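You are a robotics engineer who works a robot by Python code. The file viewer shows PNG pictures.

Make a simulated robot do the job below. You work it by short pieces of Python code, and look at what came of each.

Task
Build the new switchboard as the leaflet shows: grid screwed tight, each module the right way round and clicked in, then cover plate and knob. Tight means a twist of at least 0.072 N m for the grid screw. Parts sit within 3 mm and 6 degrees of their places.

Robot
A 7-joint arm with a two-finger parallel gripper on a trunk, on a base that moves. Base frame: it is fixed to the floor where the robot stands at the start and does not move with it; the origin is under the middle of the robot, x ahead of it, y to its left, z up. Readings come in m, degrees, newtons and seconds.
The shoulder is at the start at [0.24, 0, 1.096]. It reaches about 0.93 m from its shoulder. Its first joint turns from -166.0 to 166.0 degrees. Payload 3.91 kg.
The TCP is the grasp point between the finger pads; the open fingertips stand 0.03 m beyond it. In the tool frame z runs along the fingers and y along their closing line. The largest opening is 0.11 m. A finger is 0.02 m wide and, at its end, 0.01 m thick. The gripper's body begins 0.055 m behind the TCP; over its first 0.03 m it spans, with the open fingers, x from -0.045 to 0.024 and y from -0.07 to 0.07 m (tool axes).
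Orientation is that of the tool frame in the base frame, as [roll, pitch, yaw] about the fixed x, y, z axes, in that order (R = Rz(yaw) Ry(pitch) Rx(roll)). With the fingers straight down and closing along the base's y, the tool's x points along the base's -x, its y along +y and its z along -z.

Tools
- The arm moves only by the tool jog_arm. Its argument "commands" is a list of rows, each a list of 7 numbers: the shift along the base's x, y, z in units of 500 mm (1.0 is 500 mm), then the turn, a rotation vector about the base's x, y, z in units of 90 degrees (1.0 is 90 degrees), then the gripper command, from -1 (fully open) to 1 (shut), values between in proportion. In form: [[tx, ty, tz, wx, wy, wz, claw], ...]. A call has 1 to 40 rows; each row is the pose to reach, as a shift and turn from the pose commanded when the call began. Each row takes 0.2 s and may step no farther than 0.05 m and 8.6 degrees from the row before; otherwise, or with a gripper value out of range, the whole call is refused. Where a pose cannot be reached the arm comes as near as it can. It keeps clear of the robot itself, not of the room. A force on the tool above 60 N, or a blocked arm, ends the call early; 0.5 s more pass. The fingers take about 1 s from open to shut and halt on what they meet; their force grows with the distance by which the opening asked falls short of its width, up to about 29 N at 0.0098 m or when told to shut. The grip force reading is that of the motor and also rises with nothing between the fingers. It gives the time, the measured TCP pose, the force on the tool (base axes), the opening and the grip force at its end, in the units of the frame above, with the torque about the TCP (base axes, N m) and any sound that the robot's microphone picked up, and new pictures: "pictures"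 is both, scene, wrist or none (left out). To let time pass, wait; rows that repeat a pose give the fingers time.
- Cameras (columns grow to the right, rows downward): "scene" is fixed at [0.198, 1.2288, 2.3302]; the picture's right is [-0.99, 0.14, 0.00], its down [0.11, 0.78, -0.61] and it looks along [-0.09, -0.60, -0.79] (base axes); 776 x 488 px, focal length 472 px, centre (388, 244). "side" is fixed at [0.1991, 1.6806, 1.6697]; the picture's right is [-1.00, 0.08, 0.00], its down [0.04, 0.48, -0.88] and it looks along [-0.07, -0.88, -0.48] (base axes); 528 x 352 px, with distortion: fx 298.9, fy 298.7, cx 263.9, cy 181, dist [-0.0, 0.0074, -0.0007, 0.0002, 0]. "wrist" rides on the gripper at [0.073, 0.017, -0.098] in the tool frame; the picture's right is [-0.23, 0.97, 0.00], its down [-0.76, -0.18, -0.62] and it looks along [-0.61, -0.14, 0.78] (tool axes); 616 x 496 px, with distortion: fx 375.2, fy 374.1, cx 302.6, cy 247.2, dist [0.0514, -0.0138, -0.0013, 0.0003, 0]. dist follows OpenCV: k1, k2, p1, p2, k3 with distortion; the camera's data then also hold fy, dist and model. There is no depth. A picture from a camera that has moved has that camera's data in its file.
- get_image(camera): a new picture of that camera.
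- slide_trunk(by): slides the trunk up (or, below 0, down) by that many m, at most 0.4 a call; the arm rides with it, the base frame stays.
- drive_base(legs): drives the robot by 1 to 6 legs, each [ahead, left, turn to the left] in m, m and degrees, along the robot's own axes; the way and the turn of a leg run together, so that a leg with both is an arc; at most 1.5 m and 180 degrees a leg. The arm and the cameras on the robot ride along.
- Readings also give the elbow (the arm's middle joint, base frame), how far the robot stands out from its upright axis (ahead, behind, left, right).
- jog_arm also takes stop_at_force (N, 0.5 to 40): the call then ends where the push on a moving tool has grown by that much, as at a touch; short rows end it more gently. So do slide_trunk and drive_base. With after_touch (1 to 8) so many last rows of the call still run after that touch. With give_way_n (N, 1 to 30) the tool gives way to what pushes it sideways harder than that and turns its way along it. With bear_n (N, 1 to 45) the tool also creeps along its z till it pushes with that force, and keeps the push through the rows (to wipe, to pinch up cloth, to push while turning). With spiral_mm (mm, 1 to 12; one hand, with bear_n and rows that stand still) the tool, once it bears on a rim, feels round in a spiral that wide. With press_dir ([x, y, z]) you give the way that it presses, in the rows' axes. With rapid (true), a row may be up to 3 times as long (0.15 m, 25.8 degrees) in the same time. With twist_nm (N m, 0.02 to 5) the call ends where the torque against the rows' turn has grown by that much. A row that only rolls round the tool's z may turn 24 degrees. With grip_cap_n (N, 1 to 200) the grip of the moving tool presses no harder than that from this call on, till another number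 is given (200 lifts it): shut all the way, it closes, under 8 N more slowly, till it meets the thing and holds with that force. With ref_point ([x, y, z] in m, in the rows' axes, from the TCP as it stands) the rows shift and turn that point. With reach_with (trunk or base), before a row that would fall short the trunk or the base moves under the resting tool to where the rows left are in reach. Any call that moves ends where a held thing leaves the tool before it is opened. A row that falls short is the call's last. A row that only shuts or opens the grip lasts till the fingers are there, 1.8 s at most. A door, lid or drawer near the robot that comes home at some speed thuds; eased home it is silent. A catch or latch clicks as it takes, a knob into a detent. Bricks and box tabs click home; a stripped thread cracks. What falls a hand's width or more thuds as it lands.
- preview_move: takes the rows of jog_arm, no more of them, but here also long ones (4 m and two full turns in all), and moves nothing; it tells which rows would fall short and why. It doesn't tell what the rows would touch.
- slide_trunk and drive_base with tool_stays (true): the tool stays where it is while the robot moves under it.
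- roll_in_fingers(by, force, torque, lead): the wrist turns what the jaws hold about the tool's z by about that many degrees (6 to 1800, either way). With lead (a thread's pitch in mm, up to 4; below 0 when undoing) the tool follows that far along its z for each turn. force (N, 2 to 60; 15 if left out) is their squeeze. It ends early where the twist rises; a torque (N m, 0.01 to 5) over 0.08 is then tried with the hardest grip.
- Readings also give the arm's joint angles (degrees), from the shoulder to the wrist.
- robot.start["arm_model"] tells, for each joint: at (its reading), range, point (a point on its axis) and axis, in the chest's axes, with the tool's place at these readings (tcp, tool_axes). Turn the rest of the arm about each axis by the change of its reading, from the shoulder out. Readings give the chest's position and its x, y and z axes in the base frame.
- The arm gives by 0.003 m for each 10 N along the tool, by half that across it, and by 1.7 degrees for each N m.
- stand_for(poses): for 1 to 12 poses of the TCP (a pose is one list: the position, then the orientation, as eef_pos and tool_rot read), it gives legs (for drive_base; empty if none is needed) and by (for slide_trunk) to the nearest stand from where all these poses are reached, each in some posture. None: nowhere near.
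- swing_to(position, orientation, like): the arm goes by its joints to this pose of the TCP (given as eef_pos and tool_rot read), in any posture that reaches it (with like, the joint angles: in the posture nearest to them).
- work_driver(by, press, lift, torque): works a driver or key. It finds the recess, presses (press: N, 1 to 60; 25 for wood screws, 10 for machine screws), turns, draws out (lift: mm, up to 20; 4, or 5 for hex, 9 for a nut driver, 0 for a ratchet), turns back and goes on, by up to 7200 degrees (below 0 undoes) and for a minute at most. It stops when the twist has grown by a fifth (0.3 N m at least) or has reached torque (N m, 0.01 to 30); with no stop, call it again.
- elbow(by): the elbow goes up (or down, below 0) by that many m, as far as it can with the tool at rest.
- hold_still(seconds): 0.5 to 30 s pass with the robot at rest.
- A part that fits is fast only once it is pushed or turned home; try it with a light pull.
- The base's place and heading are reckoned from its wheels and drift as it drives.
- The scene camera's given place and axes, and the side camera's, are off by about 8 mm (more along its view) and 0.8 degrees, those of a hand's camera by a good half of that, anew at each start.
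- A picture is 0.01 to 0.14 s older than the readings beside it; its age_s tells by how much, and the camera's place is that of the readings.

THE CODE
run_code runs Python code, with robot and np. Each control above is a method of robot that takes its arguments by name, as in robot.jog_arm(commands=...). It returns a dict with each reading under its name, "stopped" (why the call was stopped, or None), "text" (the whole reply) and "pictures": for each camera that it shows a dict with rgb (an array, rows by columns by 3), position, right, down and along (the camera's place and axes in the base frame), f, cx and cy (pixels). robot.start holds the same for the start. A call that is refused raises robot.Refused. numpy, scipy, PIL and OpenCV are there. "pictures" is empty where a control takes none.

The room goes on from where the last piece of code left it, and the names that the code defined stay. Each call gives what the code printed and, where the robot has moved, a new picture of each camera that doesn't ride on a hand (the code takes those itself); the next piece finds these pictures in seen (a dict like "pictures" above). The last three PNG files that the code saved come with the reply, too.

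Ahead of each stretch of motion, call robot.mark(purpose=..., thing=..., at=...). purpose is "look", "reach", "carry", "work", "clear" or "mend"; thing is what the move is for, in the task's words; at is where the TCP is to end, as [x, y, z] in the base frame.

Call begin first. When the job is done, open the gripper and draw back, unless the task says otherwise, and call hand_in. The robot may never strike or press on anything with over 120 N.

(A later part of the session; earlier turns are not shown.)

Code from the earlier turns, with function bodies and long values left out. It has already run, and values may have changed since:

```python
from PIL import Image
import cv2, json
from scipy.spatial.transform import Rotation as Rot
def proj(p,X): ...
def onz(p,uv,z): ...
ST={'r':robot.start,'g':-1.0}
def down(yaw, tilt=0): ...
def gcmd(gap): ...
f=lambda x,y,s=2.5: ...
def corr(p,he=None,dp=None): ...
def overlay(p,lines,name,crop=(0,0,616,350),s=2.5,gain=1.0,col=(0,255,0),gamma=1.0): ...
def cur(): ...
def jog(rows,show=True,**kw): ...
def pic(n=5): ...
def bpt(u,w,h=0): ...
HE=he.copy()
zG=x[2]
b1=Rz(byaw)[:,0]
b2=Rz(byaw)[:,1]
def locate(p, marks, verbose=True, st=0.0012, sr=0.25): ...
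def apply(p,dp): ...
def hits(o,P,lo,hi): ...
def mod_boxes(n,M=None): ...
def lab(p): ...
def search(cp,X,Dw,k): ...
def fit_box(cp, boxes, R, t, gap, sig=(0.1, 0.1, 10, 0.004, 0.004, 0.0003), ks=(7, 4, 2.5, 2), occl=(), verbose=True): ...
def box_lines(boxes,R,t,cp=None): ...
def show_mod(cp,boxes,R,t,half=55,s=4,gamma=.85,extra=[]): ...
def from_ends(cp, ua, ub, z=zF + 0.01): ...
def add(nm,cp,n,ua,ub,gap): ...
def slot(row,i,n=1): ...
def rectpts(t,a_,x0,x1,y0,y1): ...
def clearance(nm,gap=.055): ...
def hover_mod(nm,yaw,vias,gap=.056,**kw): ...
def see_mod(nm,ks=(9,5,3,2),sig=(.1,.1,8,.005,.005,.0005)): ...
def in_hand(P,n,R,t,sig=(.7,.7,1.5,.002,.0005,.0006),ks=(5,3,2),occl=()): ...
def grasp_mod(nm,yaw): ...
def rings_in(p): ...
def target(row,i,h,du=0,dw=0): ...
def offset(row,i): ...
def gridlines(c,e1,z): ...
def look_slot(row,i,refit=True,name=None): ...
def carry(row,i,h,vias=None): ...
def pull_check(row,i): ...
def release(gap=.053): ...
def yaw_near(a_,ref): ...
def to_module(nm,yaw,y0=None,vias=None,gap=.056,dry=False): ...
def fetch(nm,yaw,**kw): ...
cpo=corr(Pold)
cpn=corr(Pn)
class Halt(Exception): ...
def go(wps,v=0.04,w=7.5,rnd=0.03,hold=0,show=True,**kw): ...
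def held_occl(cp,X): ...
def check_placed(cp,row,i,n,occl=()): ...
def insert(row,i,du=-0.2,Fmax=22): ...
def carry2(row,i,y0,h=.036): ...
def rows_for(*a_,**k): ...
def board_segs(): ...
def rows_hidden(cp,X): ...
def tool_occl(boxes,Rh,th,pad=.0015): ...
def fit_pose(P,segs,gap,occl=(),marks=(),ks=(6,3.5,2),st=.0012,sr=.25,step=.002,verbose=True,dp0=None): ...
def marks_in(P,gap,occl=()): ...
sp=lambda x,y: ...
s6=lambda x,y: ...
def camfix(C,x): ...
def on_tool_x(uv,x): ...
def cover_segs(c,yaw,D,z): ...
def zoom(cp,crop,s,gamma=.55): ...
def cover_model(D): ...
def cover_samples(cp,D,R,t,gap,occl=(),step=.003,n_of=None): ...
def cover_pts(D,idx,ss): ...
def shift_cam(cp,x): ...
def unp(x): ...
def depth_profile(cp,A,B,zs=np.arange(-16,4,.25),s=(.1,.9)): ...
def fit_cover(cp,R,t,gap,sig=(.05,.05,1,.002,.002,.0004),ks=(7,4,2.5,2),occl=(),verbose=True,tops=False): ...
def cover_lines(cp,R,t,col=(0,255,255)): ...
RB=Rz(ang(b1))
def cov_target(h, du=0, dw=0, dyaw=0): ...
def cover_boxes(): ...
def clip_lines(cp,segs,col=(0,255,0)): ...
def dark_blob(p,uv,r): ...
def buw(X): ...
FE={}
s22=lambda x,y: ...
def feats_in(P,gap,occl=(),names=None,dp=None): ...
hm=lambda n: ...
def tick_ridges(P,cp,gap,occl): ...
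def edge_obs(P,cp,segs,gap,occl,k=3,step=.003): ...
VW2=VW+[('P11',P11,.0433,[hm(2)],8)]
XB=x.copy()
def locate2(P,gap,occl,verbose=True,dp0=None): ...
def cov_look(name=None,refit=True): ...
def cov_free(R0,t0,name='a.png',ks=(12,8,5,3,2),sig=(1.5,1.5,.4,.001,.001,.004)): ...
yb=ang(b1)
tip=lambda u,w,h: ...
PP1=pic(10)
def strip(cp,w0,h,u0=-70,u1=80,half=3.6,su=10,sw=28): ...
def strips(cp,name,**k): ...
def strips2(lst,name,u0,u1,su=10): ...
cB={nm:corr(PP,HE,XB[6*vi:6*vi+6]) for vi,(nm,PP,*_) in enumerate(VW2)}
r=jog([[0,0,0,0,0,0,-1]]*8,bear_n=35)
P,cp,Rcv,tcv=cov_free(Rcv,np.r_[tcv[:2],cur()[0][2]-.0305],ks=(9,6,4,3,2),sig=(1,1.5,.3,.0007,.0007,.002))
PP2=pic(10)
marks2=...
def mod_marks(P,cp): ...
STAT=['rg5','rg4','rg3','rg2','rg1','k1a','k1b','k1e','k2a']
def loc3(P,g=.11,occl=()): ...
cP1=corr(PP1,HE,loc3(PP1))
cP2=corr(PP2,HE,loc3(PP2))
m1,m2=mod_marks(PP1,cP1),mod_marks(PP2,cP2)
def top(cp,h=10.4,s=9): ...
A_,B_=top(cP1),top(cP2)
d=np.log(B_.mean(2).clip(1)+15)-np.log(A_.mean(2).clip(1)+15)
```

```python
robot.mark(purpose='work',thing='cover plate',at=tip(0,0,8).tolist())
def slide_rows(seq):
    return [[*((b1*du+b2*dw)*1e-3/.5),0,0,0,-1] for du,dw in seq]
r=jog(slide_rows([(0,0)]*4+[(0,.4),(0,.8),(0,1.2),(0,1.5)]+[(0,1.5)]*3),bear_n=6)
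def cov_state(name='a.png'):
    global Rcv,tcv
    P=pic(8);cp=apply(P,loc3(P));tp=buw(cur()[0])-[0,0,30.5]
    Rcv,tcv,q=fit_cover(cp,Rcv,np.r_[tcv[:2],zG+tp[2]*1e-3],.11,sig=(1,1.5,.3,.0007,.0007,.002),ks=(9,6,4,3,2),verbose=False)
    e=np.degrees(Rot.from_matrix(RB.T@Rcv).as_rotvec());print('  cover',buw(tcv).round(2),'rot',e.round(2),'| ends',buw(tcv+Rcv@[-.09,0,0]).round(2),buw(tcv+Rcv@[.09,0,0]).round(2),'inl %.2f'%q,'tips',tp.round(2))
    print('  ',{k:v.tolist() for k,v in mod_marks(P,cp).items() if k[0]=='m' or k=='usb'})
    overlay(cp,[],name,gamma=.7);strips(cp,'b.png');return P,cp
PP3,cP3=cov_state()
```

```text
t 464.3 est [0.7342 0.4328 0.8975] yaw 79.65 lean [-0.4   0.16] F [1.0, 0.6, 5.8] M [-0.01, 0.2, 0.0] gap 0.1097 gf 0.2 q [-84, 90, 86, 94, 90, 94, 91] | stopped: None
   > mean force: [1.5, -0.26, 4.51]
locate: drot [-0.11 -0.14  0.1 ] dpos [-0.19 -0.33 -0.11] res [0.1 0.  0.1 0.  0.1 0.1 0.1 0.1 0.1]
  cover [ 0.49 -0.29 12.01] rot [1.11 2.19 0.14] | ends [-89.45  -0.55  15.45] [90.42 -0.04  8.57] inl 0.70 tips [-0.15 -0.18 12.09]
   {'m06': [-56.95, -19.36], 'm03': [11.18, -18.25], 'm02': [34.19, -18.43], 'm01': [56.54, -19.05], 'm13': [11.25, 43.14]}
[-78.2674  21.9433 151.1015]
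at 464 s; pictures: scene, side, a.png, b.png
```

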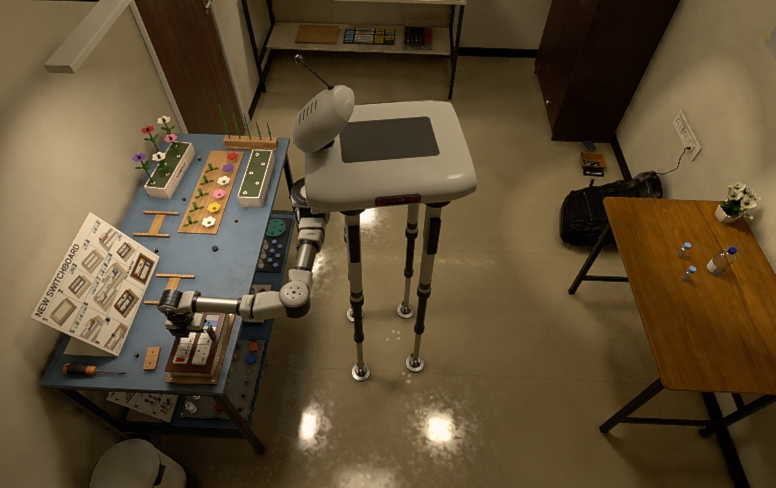

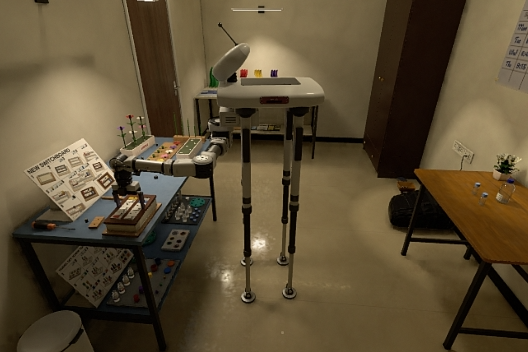

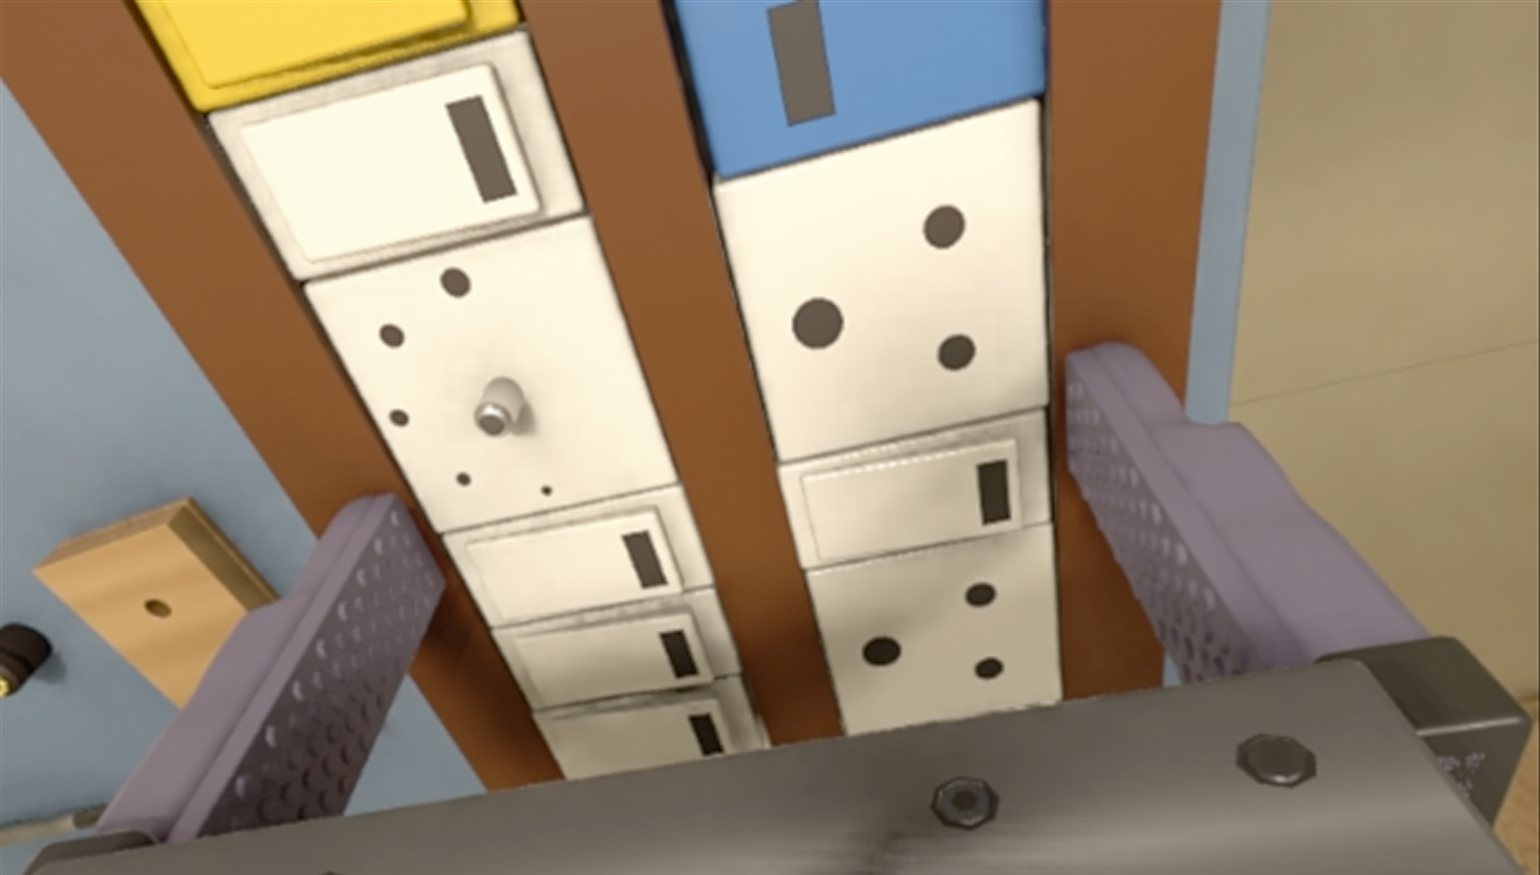

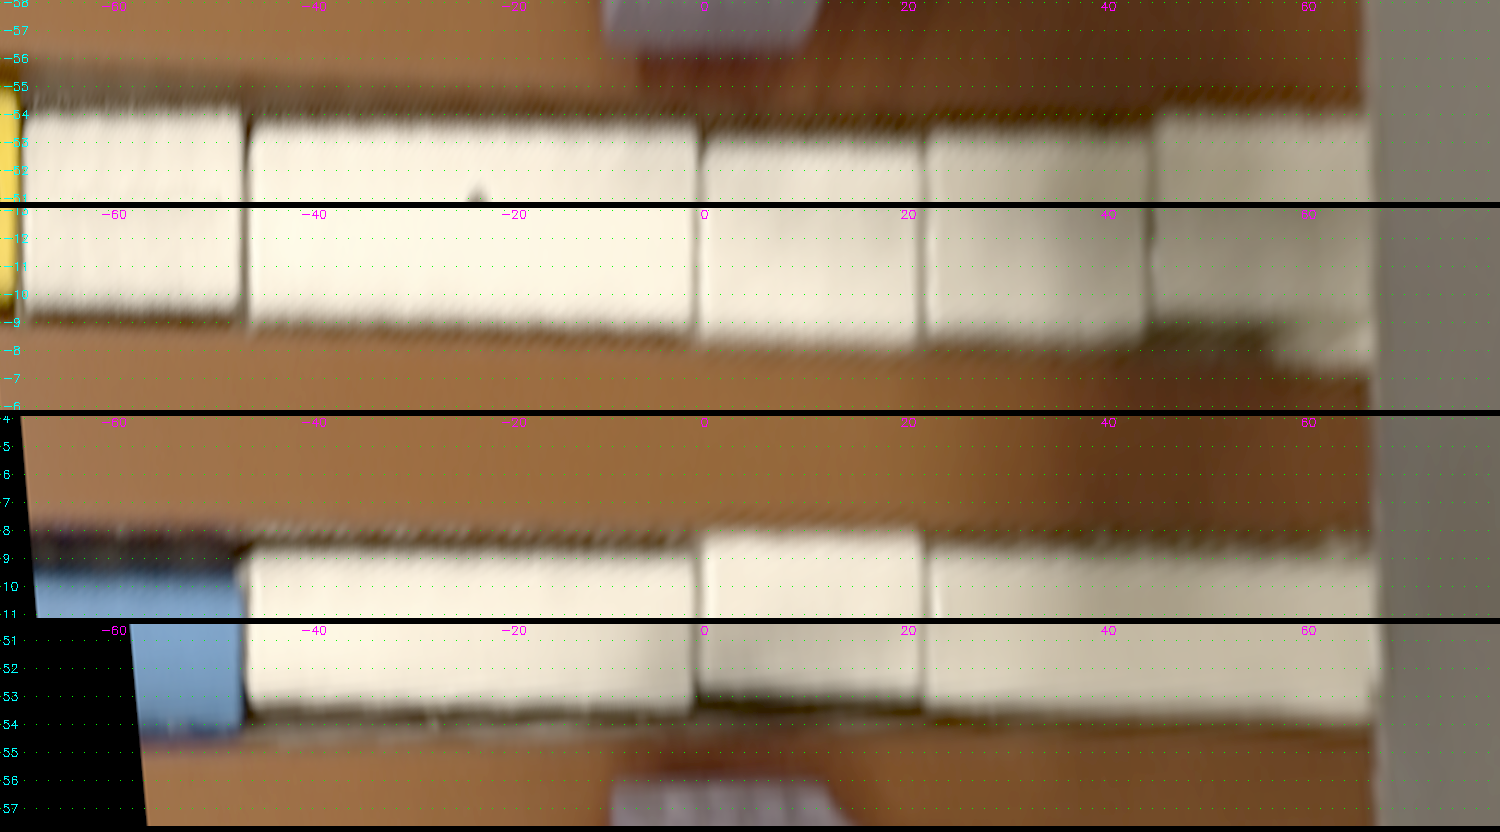

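```python
robot.mark(purpose='reach',thing='cover plate',at=tip(-60,0,15.5).tolist())
t,R=cur()
go([(t+[0,0,.011],None),(tip(-60,-.3,24),down(yb)),(tip(-60,-.3,18.5),down(yb))],v=0.018,rnd=0.004)
def cov_state2(name='a.png',sig=(1.5,1.5,.3,.001,.0007,.002),z=None,g=.11,u0=-98,u1=30,ks=(8,5,3,2)):
    global Rcv,tcv
    P=pic(8);cp=apply(P,loc3(P,g));tp=buw(cur()[0])-[0,0,30.5]
    Rcv,tcv,q=fit_cover(cp,Rcv,tcv if z is None else np.r_[tcv[:2],z],g,sig=sig,ks=ks,verbose=False)
    e=np.degrees(Rot.from_matrix(RB.T@Rcv).as_rotvec());print('  cover',buw(tcv).round(2),'rot',e.round(2),'| ends',buw(tcv+Rcv@[-.09,0,0]).round(2),buw(tcv+Rcv@[.09,0,0]).round(2),'inl %.2f'%q,'tips',tp.round(2))
    overlay(cp,[],name,gamma=.7);strips(cp,'b.png',u0=u0,u1=u1);return P,cp
PP4,cP4=cov_state2()
```

```text
t 465.7 est [0.7237 0.3739 0.9027] yaw 80.07 lean [0.25 0.2 ] F [-0.2, 0.2, -0.7] M [-0.01, -0.01, 0.01] gap 0.1096 gf 0.0 q [-85, 90, 86, 104, 89, 94, 81] | stopped: None
locate: drot [-0.07 -0.18  0.14] dpos [-0.55 -0.79 -1.56] res [0.1 0.1 0.2 0.1 0.1 0.1 0.2 0.2]
  cover [-0.35 -0.64 11.93] rot [ 2.27  1.6  -0.06] | ends [-90.31  -0.61  14.44] [89.62 -0.68  9.41] inl 0.69 tips [-60.49   0.02  15.83]
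[-139.1718   22.7634  154.2972]
at 466 s; pictures: scene, side, a.png, b.png
```

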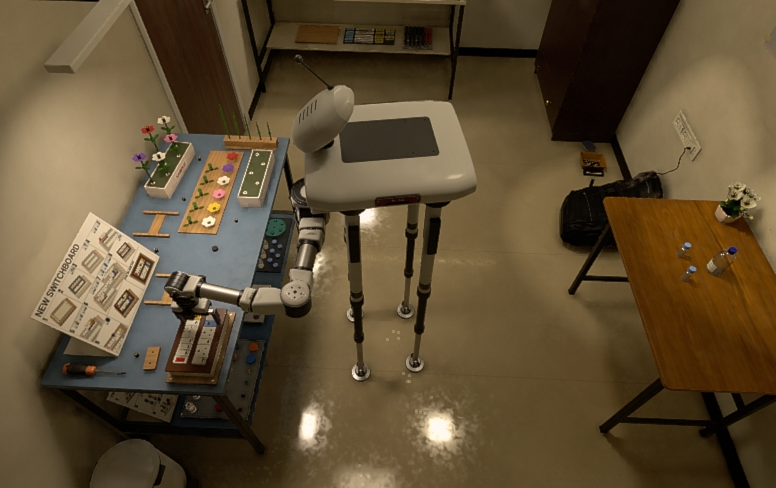

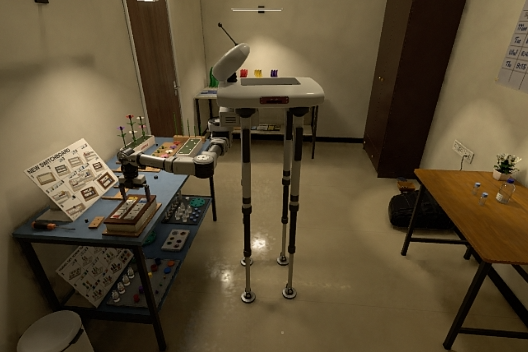

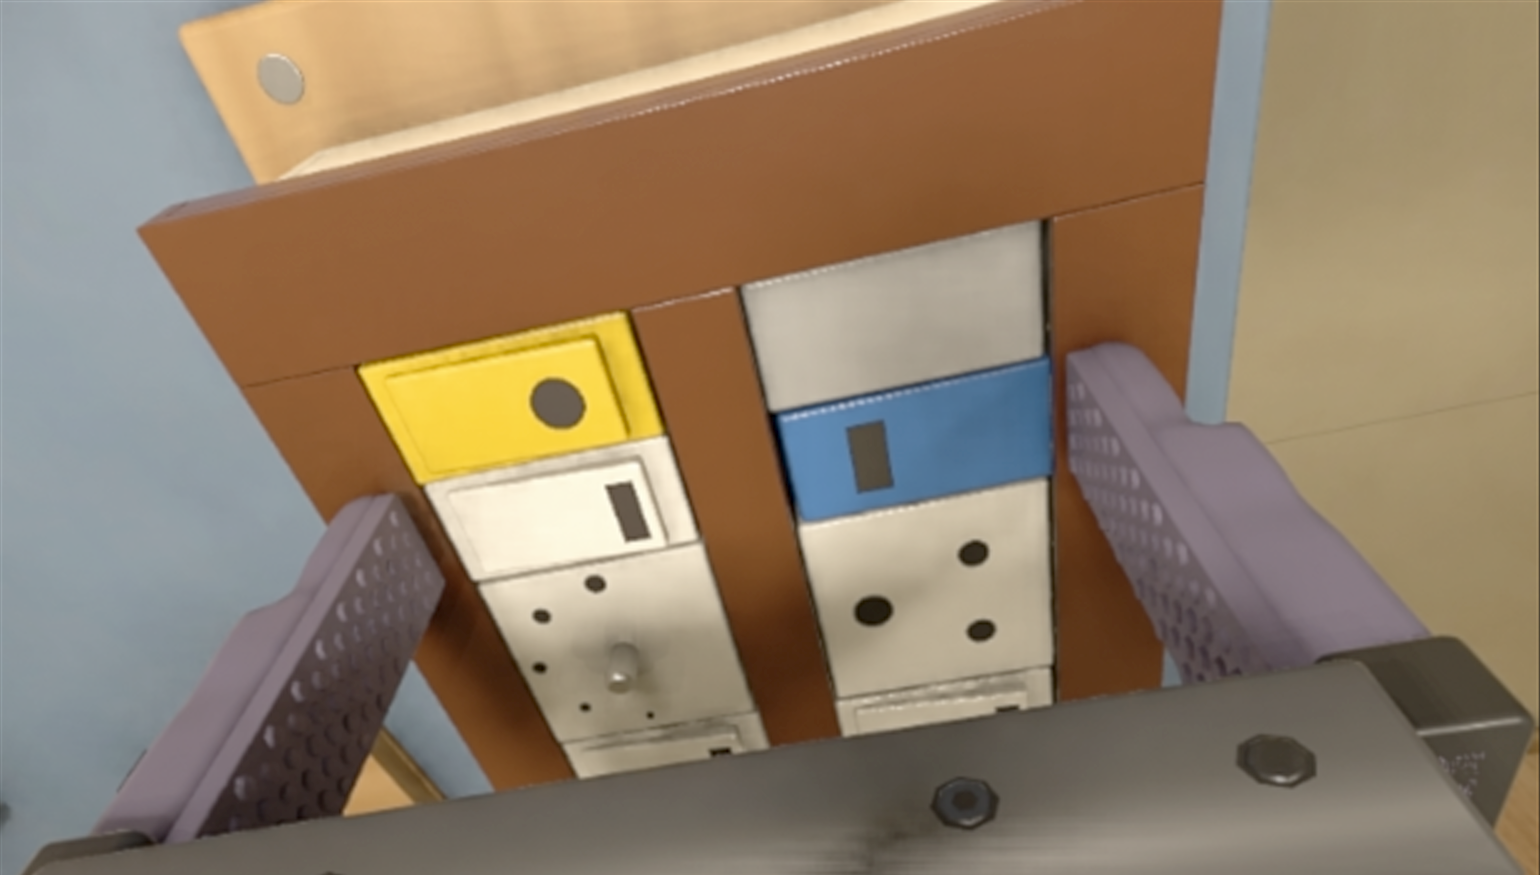

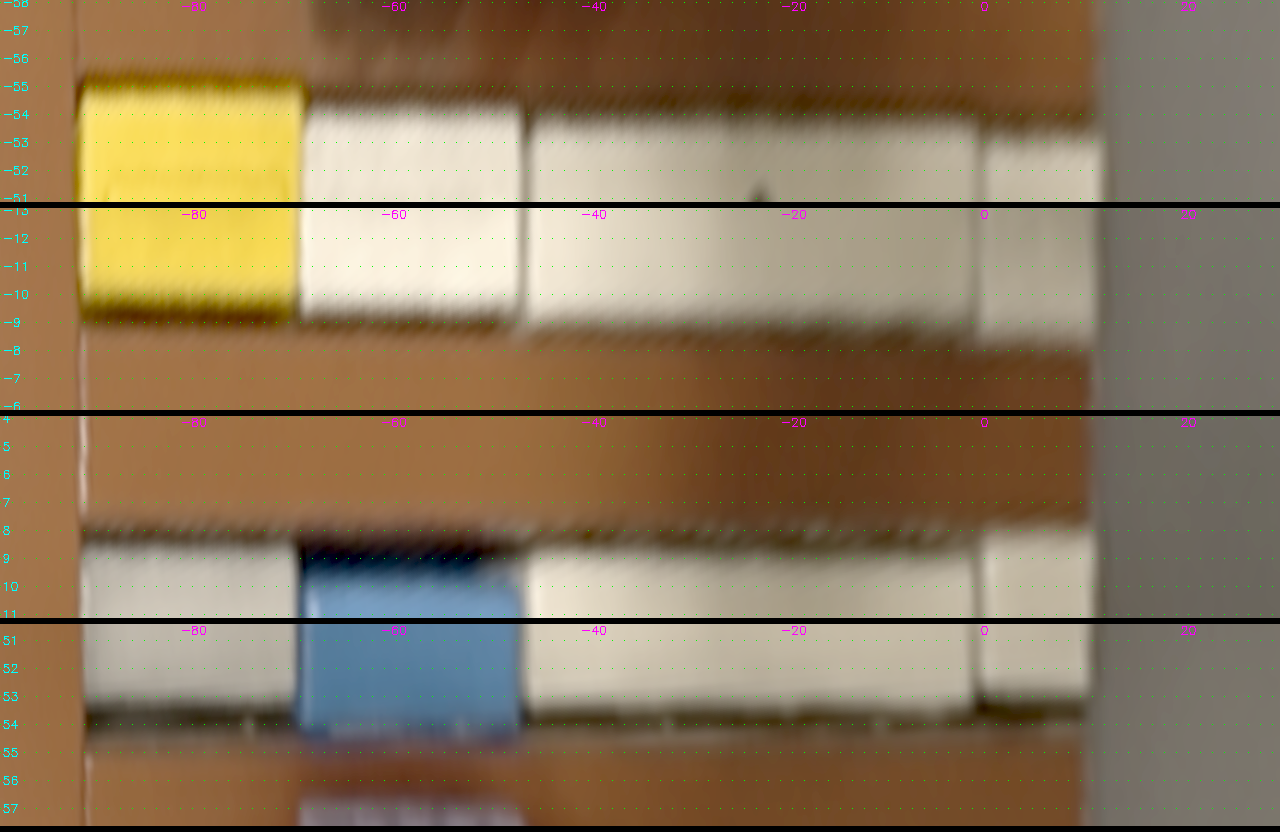

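```python
robot.mark(purpose='work',thing='cover plate',at=tip(-60,0,8).tolist())
r=jog(slide_rows([(0,0)]*3+[(0,.5),(0,1),(0,1.5),(0,2)]+[(0,2)]*3),bear_n=7)
PP5,cP5=cov_state2(z=None,sig=(2.5,2.5,.3,.001,.0007,.003),ks=(12,8,5,3,2))
```

```text
t 467.9 est [0.724  0.3735 0.8993] yaw 79.97 lean [0.01 0.28] F [4.1, 0.7, 7.4] M [0.03, 0.29, -0.02] gap 0.109 gf 0.1 q [-85, 90, 86, 104, 90, 94, 81] | stopped: None
   > mean force: [4.0, 0.07, 6.95]
locate: drot [-0.03 -0.12  0.16] dpos [-1.22 -0.37 -0.2 ] res [0.1 0.  0.2 0.1 0.1 0.1 0.2 0.2]
  cover [-0.43 -0.6  12.98] rot [ 2.29  0.14 -0.07] | ends [-90.43  -0.5   13.2 ] [89.57 -0.7  12.76] inl 0.64 tips [-60.57   0.43  13.81]
[-139.3215   22.6819  152.3258]
at 468 s; pictures: scene, side, a.png, b.png
```

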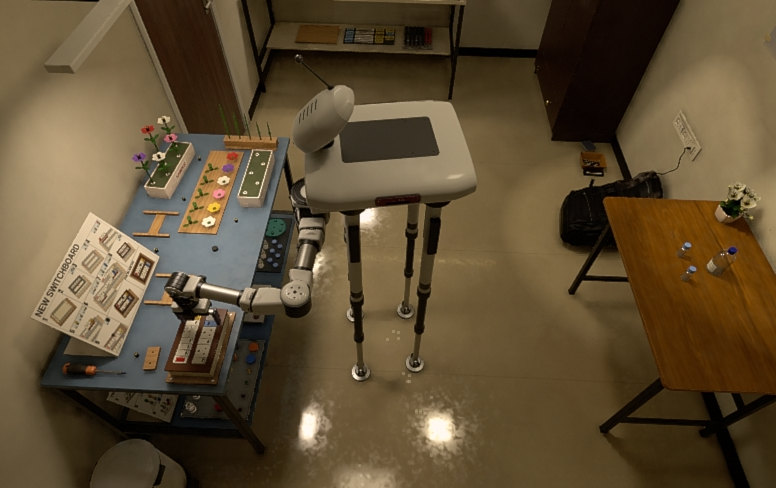

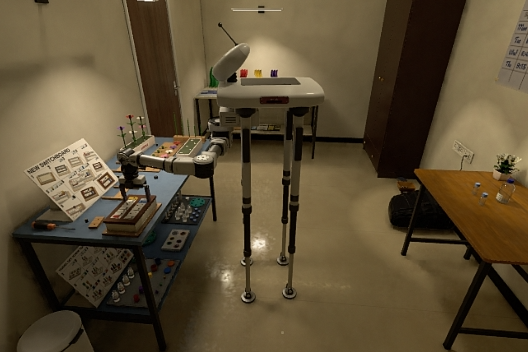

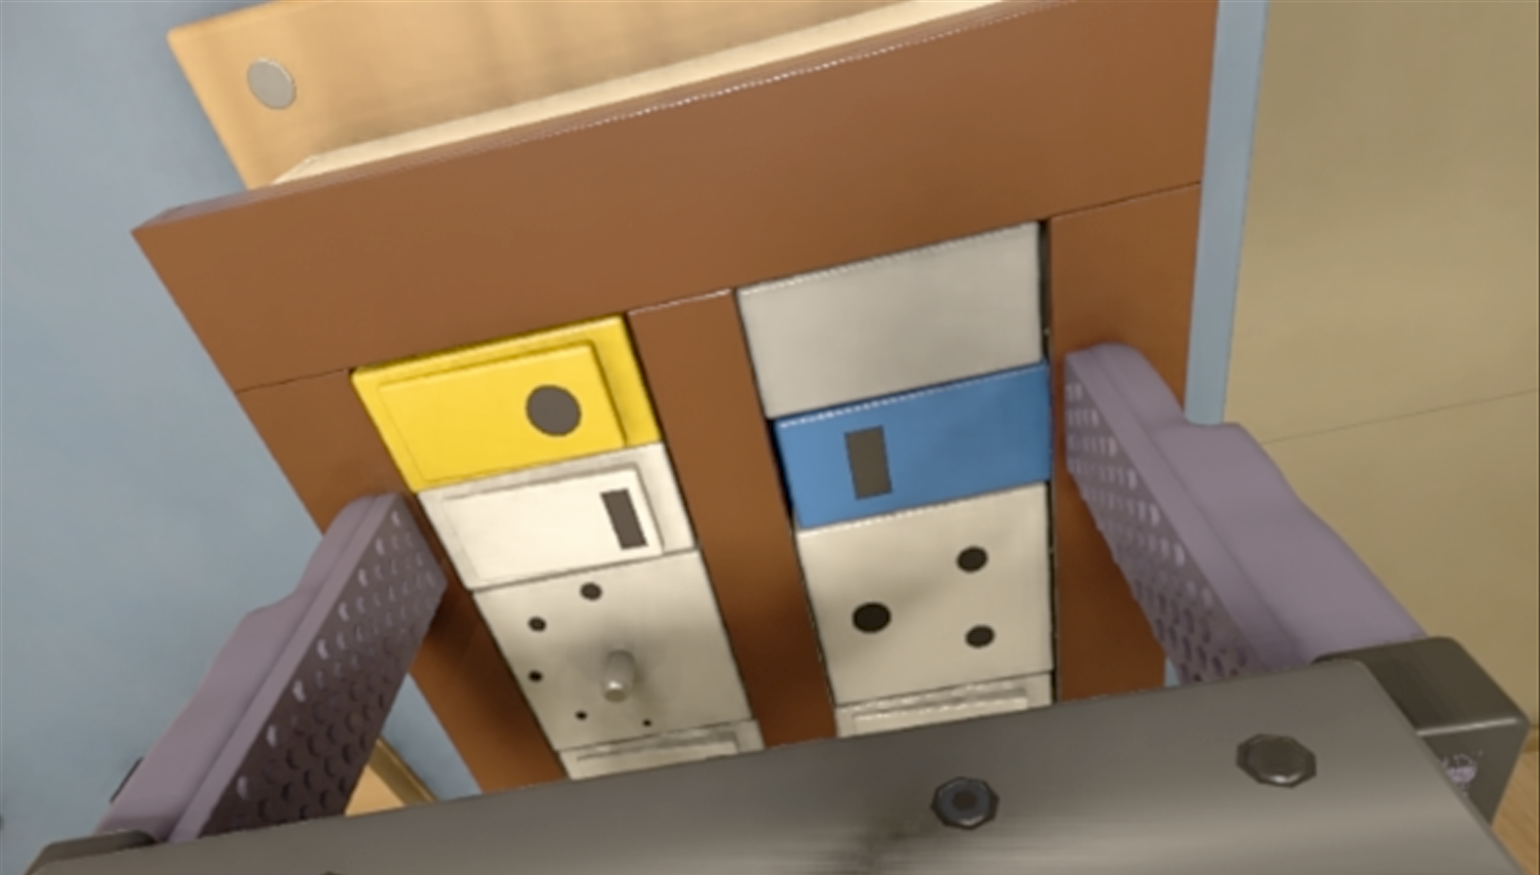

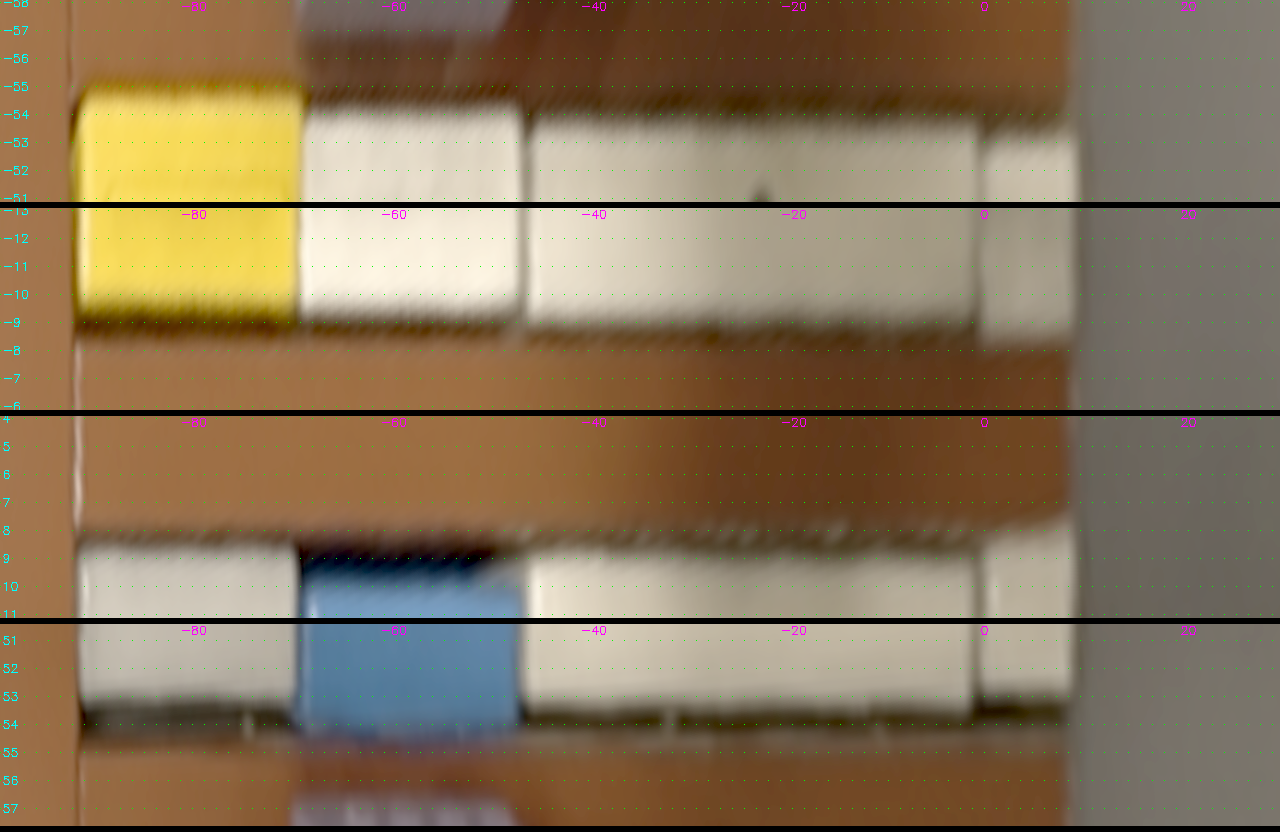

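```python
def unload():
    F=np.array(ST['r']['force']);return F*np.array([.39,.39,.49])*1e-3
G2_=.032;WC=54.1-3-(G2_/2+.0006)*0+ (G2_*500+.8)   # TCP's w with the far pad 3 mm short of the wall
print(WC)
robot.mark(purpose='mend',thing='cover plate',at=tip(-34,WC+4,11.5).tolist())
t,R=cur();un=unload()
go([(t+un+[0,0,.012],None),(tip(-45,30,28)+un,down(yb),gcmd(.07)),(tip(-34,WC,26)+un,down(yb),gcmd(G2_)),(tip(-34,WC,18.5)+un,down(yb),gcmd(G2_))],v=0.018,rnd=0.004)
PP6=pic(8);o=feats_in(PP6,G2_,[]);print(list(o));cP6=apply(PP6,locate(PP6,[(bpt(*FE[k][0]),v) for k,v in o.items() if k not in('m03','m13','k2e','k2b')],True,st=.002,sr=.3))
Rcv,tcv,q=fit_cover(cP6,Rot.from_rotvec(RB@np.radians([2.27,1.6,-.06])).as_matrix()@RB,bpt(-.35,-.64,11.93),G2_,sig=(1.5,1.5,.3,.001,.0007,.002),ks=(6,4,3,2))
def cov_rep():
    e=np.degrees(Rot.from_matrix(RB.T@Rcv).as_rotvec());print('  cover',buw(tcv).round(2),'rot',e.round(2),'| near wall top at u=-34',buw(tcv+Rcv@[-.034,.0541,0]).round(2),'tips',(buw(cur()[0])-[0,0,30.5]).round(2))
cov_rep();overlay(cP6,cover_lines(cP6,Rcv,tcv),'a.png',gamma=.7);
```

```text
67.9
t 469.5 est [0.6626 0.4119 0.906 ] yaw 79.70 lean [ 0.15 -0.15] F [-0.3, -0.1, 0.6] M [-0.01, -0.01, -0.03] gap 0.0323 gf 0.0 q [-96, 90, 86, 109, 88, 94, 87] | stopped: None
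['rg5', 'rg4', 'rg3', 'rg2', 'usb', 'm13', 'rg1']
locate: drot [-0.04  0.02  0.09] dpos [-1.28  0.23 -0.96] res [0.1 0.1 0.1 0.  0.1 0.1]
 cover fit: n 393 inl 0.74 d [-0.96  0.62 -0.09] rot [-0.24 -0.65 -0.17] {'o0': (-0.5, 37), 'o2': (-0.1, 38), 'o2_': (-1.7, 59), 'n0': (-0.1, 34), 'n0_': (0.4, 33), 'n2': (0.3, 62), 'n3': (0.1, 22), 'f0': (0.2, 49), 'f0_': (-0.3, 7), 'f2': (-0.2, 43), 'f3': (-0.1, 9)}
  cover [ 0.09  0.41 11.84] rot [ 1.59  1.72 -0.24] | near wall top at u=-34 [-33.65  54.62  14.37] tips [-33.02  67.78  19.71]
at 470 s; pictures: scene, side, a.png
```

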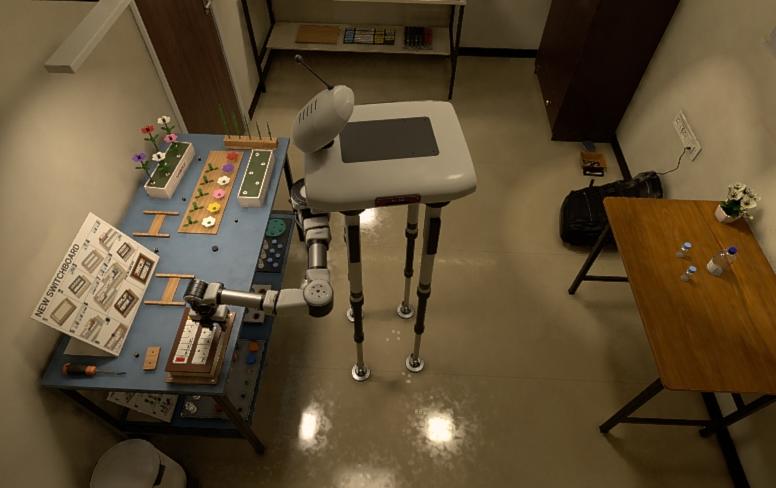

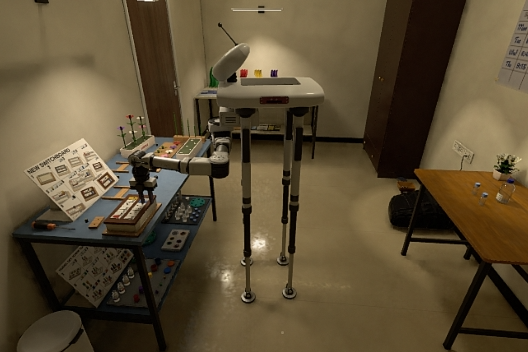

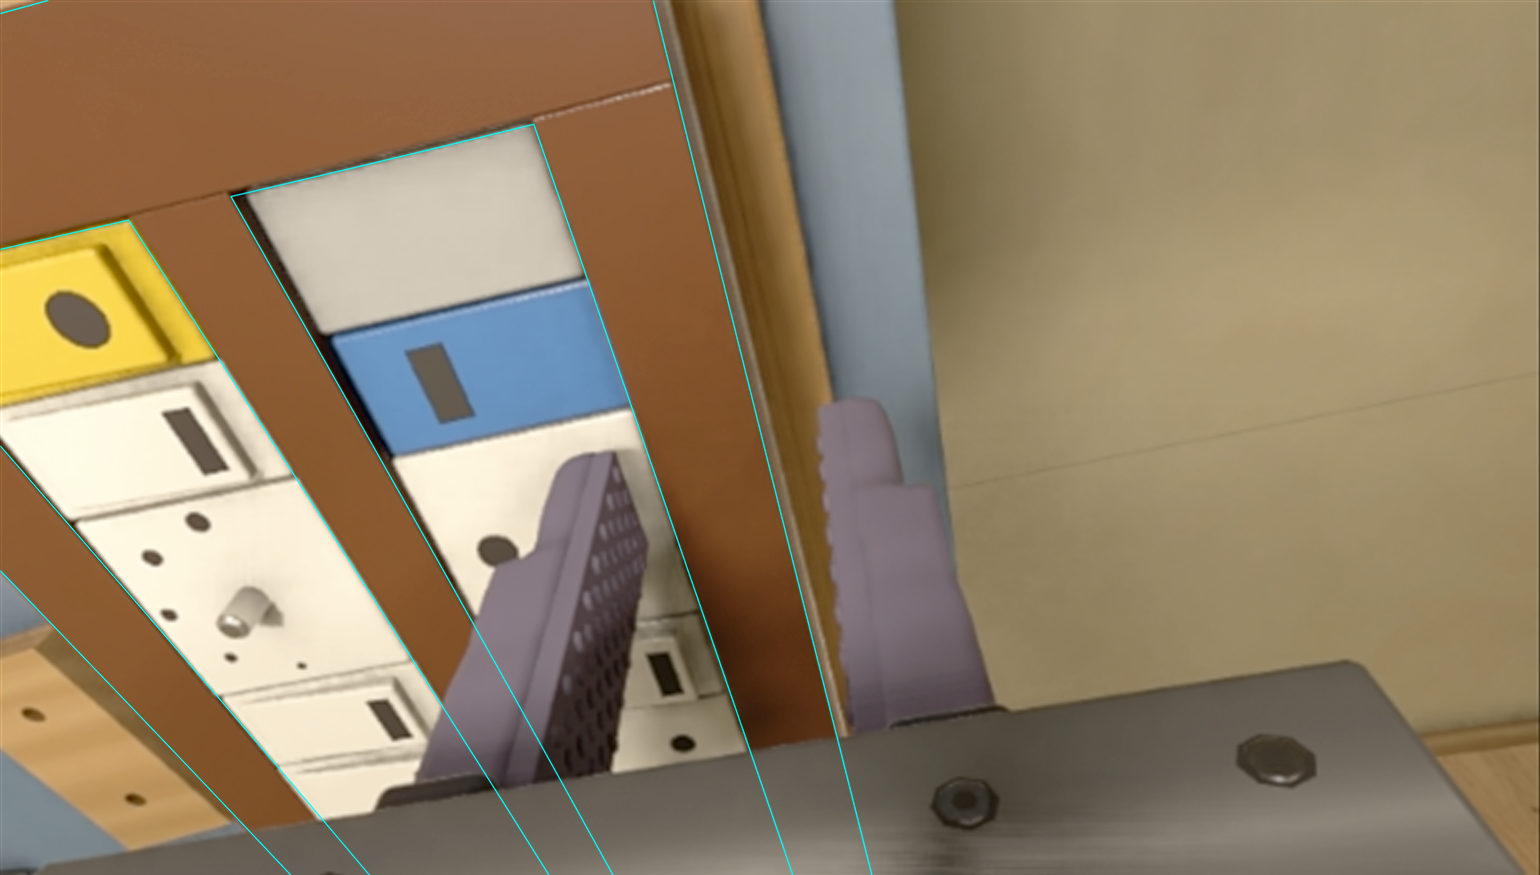

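```python
def look3(name='a.png',sig=(1.5,1.5,.3,.001,.0007,.002),ks=(6,4,3,2)):
    global Rcv,tcv
    g=ST['r']['finger_gap'];P=pic(8);o=feats_in(P,g,[]);cp=apply(P,locate(P,[(bpt(*FE[k][0]),v) for k,v in o.items() if k not in('m03','m13','k2e','k2b','usb')],True,st=.0015,sr=.25))
    Rcv,tcv,q=fit_cover(cp,Rcv,tcv,g,sig=sig,ks=ks,verbose=False);cov_rep()
    if 'usb' in o: print('  blue moved',(buw(onz(cp,o['usb'],zG+.0104))-FE['usb'][0]).round(2),'inl %.2f'%q)
    overlay(cp,[],name,gamma=.7);return P,cp
t,R=cur();go([(t+[0,0,-.0073],None)],v=0.003,rnd=0.001)
PP7,cP7=look3()
```

```text
t 470.7 est [0.6614 0.4126 0.8973] yaw 79.79 lean [ 0.15 -0.17] F [-1.0, -0.2, 0.8] M [-0.02, 0.02, 0.03] gap 0.0323 gf 0.2 q [-96, 89, 86, 110, 89, 94, 87] | stopped: None
locate: drot [ 0.01 -0.06 -0.04] dpos [-1.36  0.15 -0.63] res [0.2 0.2 0.1 0.1 0.  0.1]
  cover [ 0.17  0.57 11.94] rot [ 1.59  1.5  -0.27] | near wall top at u=-34 [-33.54  54.8   14.33] tips [-32.63  69.16  11.36]
  blue moved [ 0.06  0.17 -0.  ] inl 0.87
at 471 s; pictures: scene, side, a.png
```

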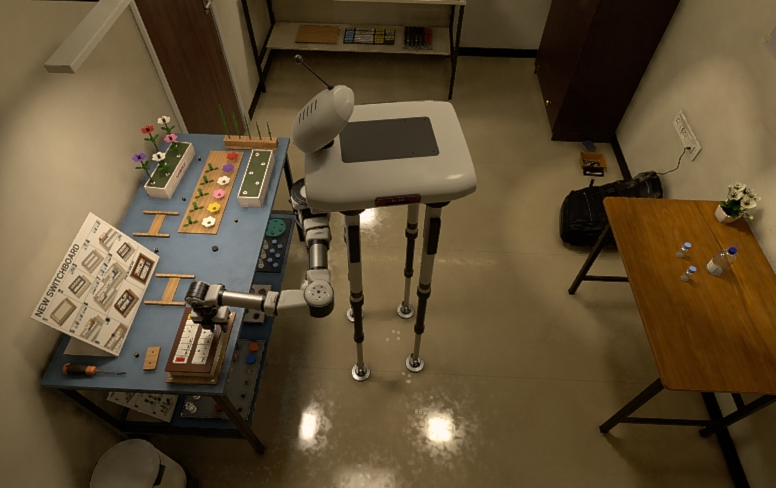

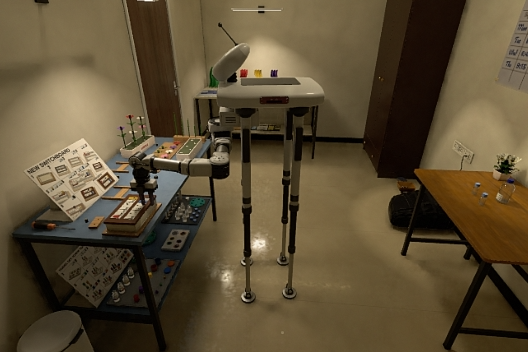

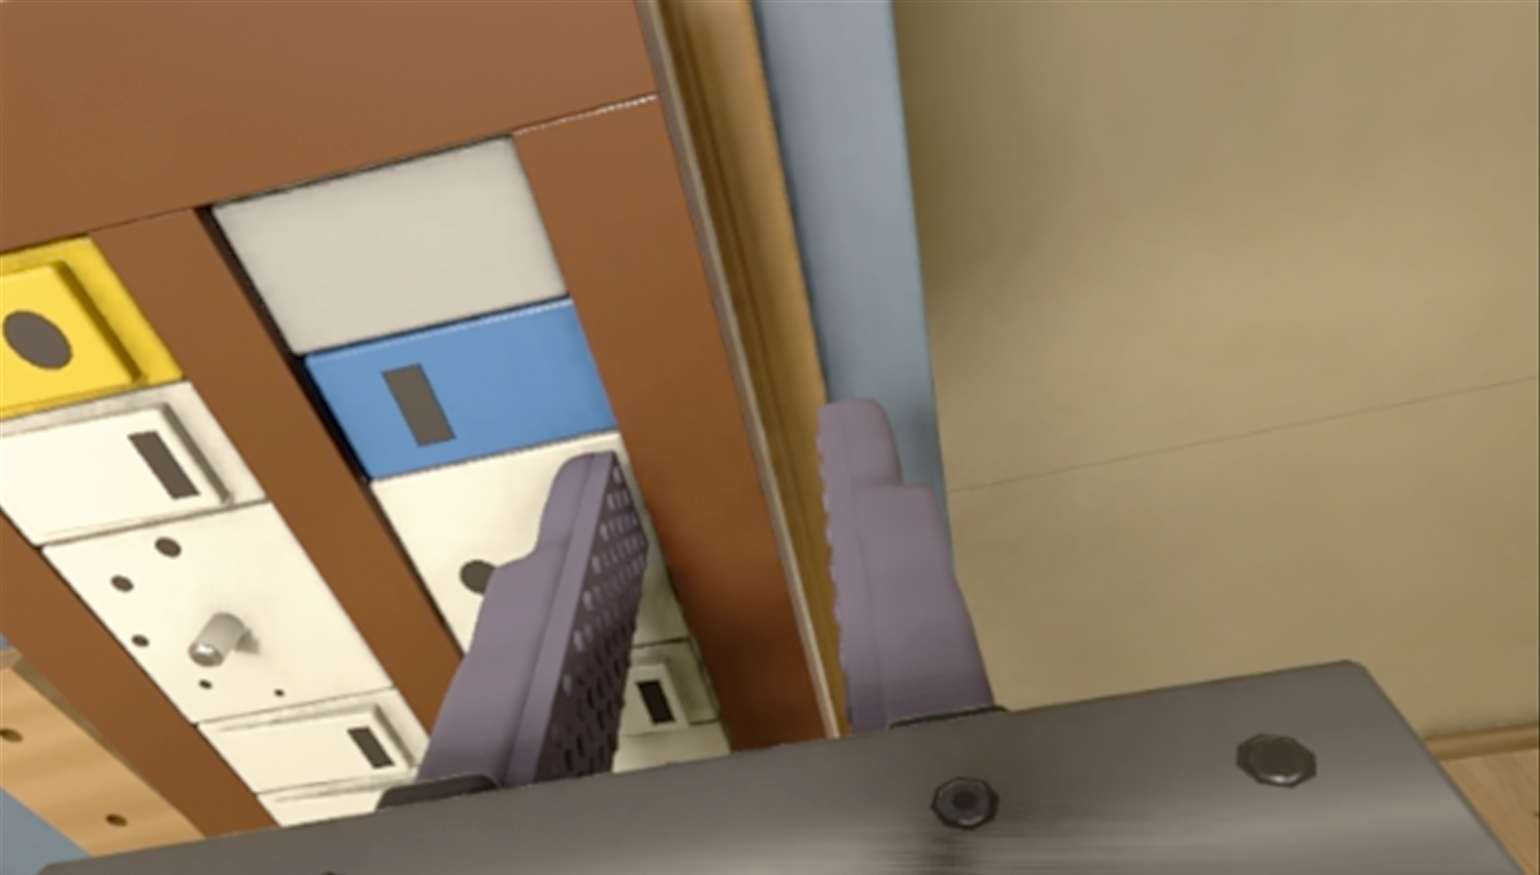

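```python
def rows_uwh(seq,g): return [[*((b1*du+b2*dw+np.array([0,0,dh]))*1e-3/.5),0,0,0,g] for du,dw,dh in seq]
r=jog(rows_uwh([(0,.5,1.0),(0,2,1.1),(0,3.5,1.1),(0,5,1.0),(0,6,.8),(0,6,0),(0,6,-1),(0,6,-1.8),(0,6,-1.8),(0,6,-1.8)],gcmd(G2_)))
PP8,cP8=look3(sig=(2.5,2.5,.3,.001,.0007,.003),ks=(9,6,4,3,2))
```

```text
t 472.7 est [0.6578 0.4125 0.897 ] yaw 79.73 lean [ 0.78 -0.19] F [6.6, 0.8, 3.5] M [0.0, -0.27, 0.02] gap 0.0338 gf 3.6 q [-97, 89, 86, 110, 90, 93, 87] | stopped: None
   > mean force: [6.94, 0.0, 3.72]
locate: drot [-0.01 -0.01  0.06] dpos [-0.77 -0.13 -0.58] res [0.1 0.1 0.  0.2 0.1 0.1]
  cover [ 0.08  0.88 11.99] rot [ 0.93  1.07 -0.24] | near wall top at u=-34 [-33.67  55.11  13.51] tips [-33.5   72.03  11.08]
  blue moved [ 0.03 -0.08 -0.  ] inl 0.79
at 473 s; pictures: scene, side, a.png
```

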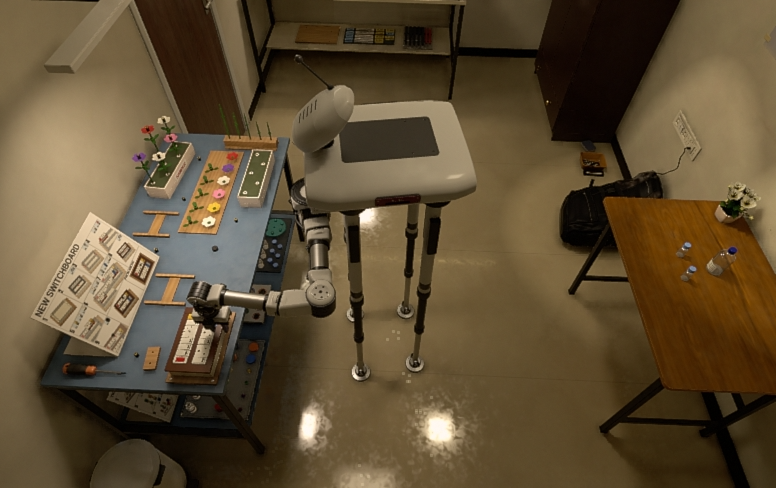

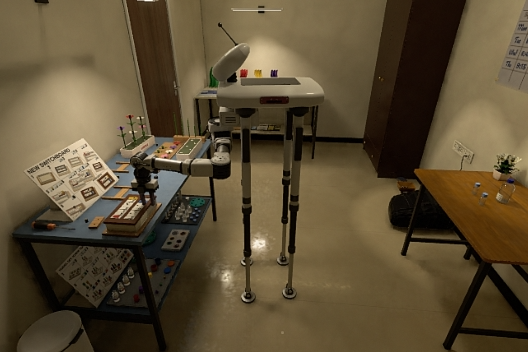

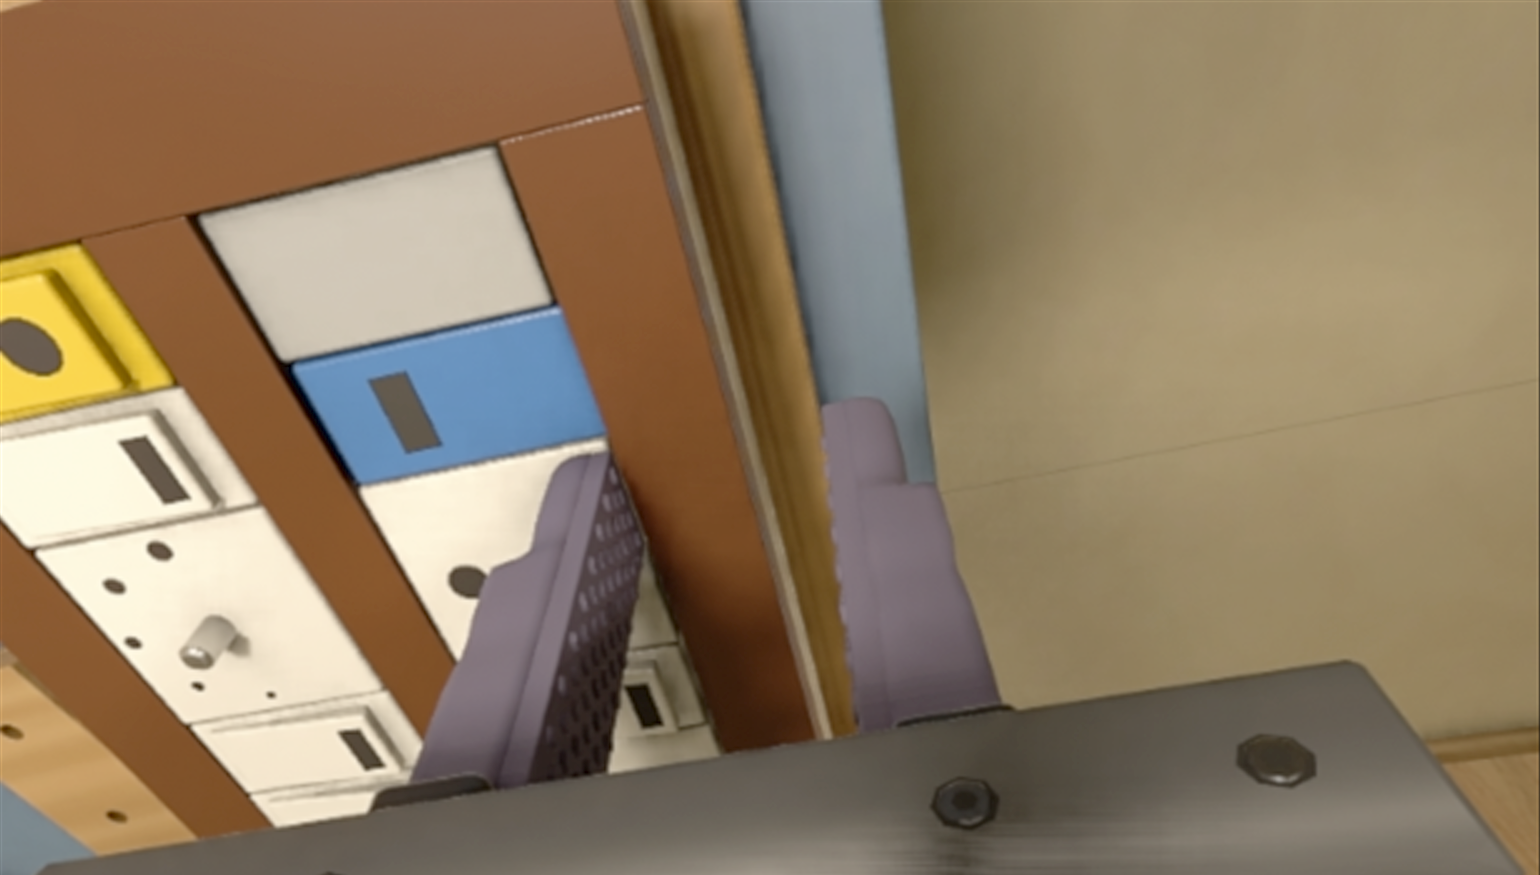

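```python
robot.mark(purpose='reach',thing='cover plate',at=tip(-8,0,12.5).tolist())
t,R=cur();un=unload();t0=t+un
go([(t0+b2*-.0025-[0,0,.0008],None),(t0+b2*-.004+[0,0,.004],None),(tip(-30,62,27)+un,down(yb)),(tip(-14,25,29)+un,down(yb),gcmd(.08)),(tip(-8,0,26)+un,down(yb),-1),(tip(-8,0,18.5)+un,down(yb),-1)],v=0.012,rnd=0.001)
PP9,cP9=cov_state2(sig=(2.5,2.5,.3,.001,.001,.003),ks=(10,6,4,3,2),u0=-75,u1=70)
```

```text
t 474.9 est [0.7354 0.4261 0.902 ] yaw 79.73 lean [-0.64 -0.21] F [-0.6, 0.2, -0.4] M [0.03, -0.01, 0.02] gap 0.1097 gf 0.2 q [-84, 91, 87, 94, 89, 94, 90] | stopped: None
locate: drot [-0.11 -0.2   0.21] dpos [-0.86  0.02 -0.4 ] res [0.1 0.  0.1 0.  0.1 0.2 0.1 0.1 0.1]
  cover [ 0.08 -0.68 10.42] rot [ 1.71 -0.44  0.33] | ends [-89.91  -1.19   9.72] [90.08 -0.17 11.12] inl 0.61 tips [-6.39 -1.85 16.27]
[-83.8226  19.7849 155.86  ]
at 475 s; pictures: scene, side, a.png, b.png
```

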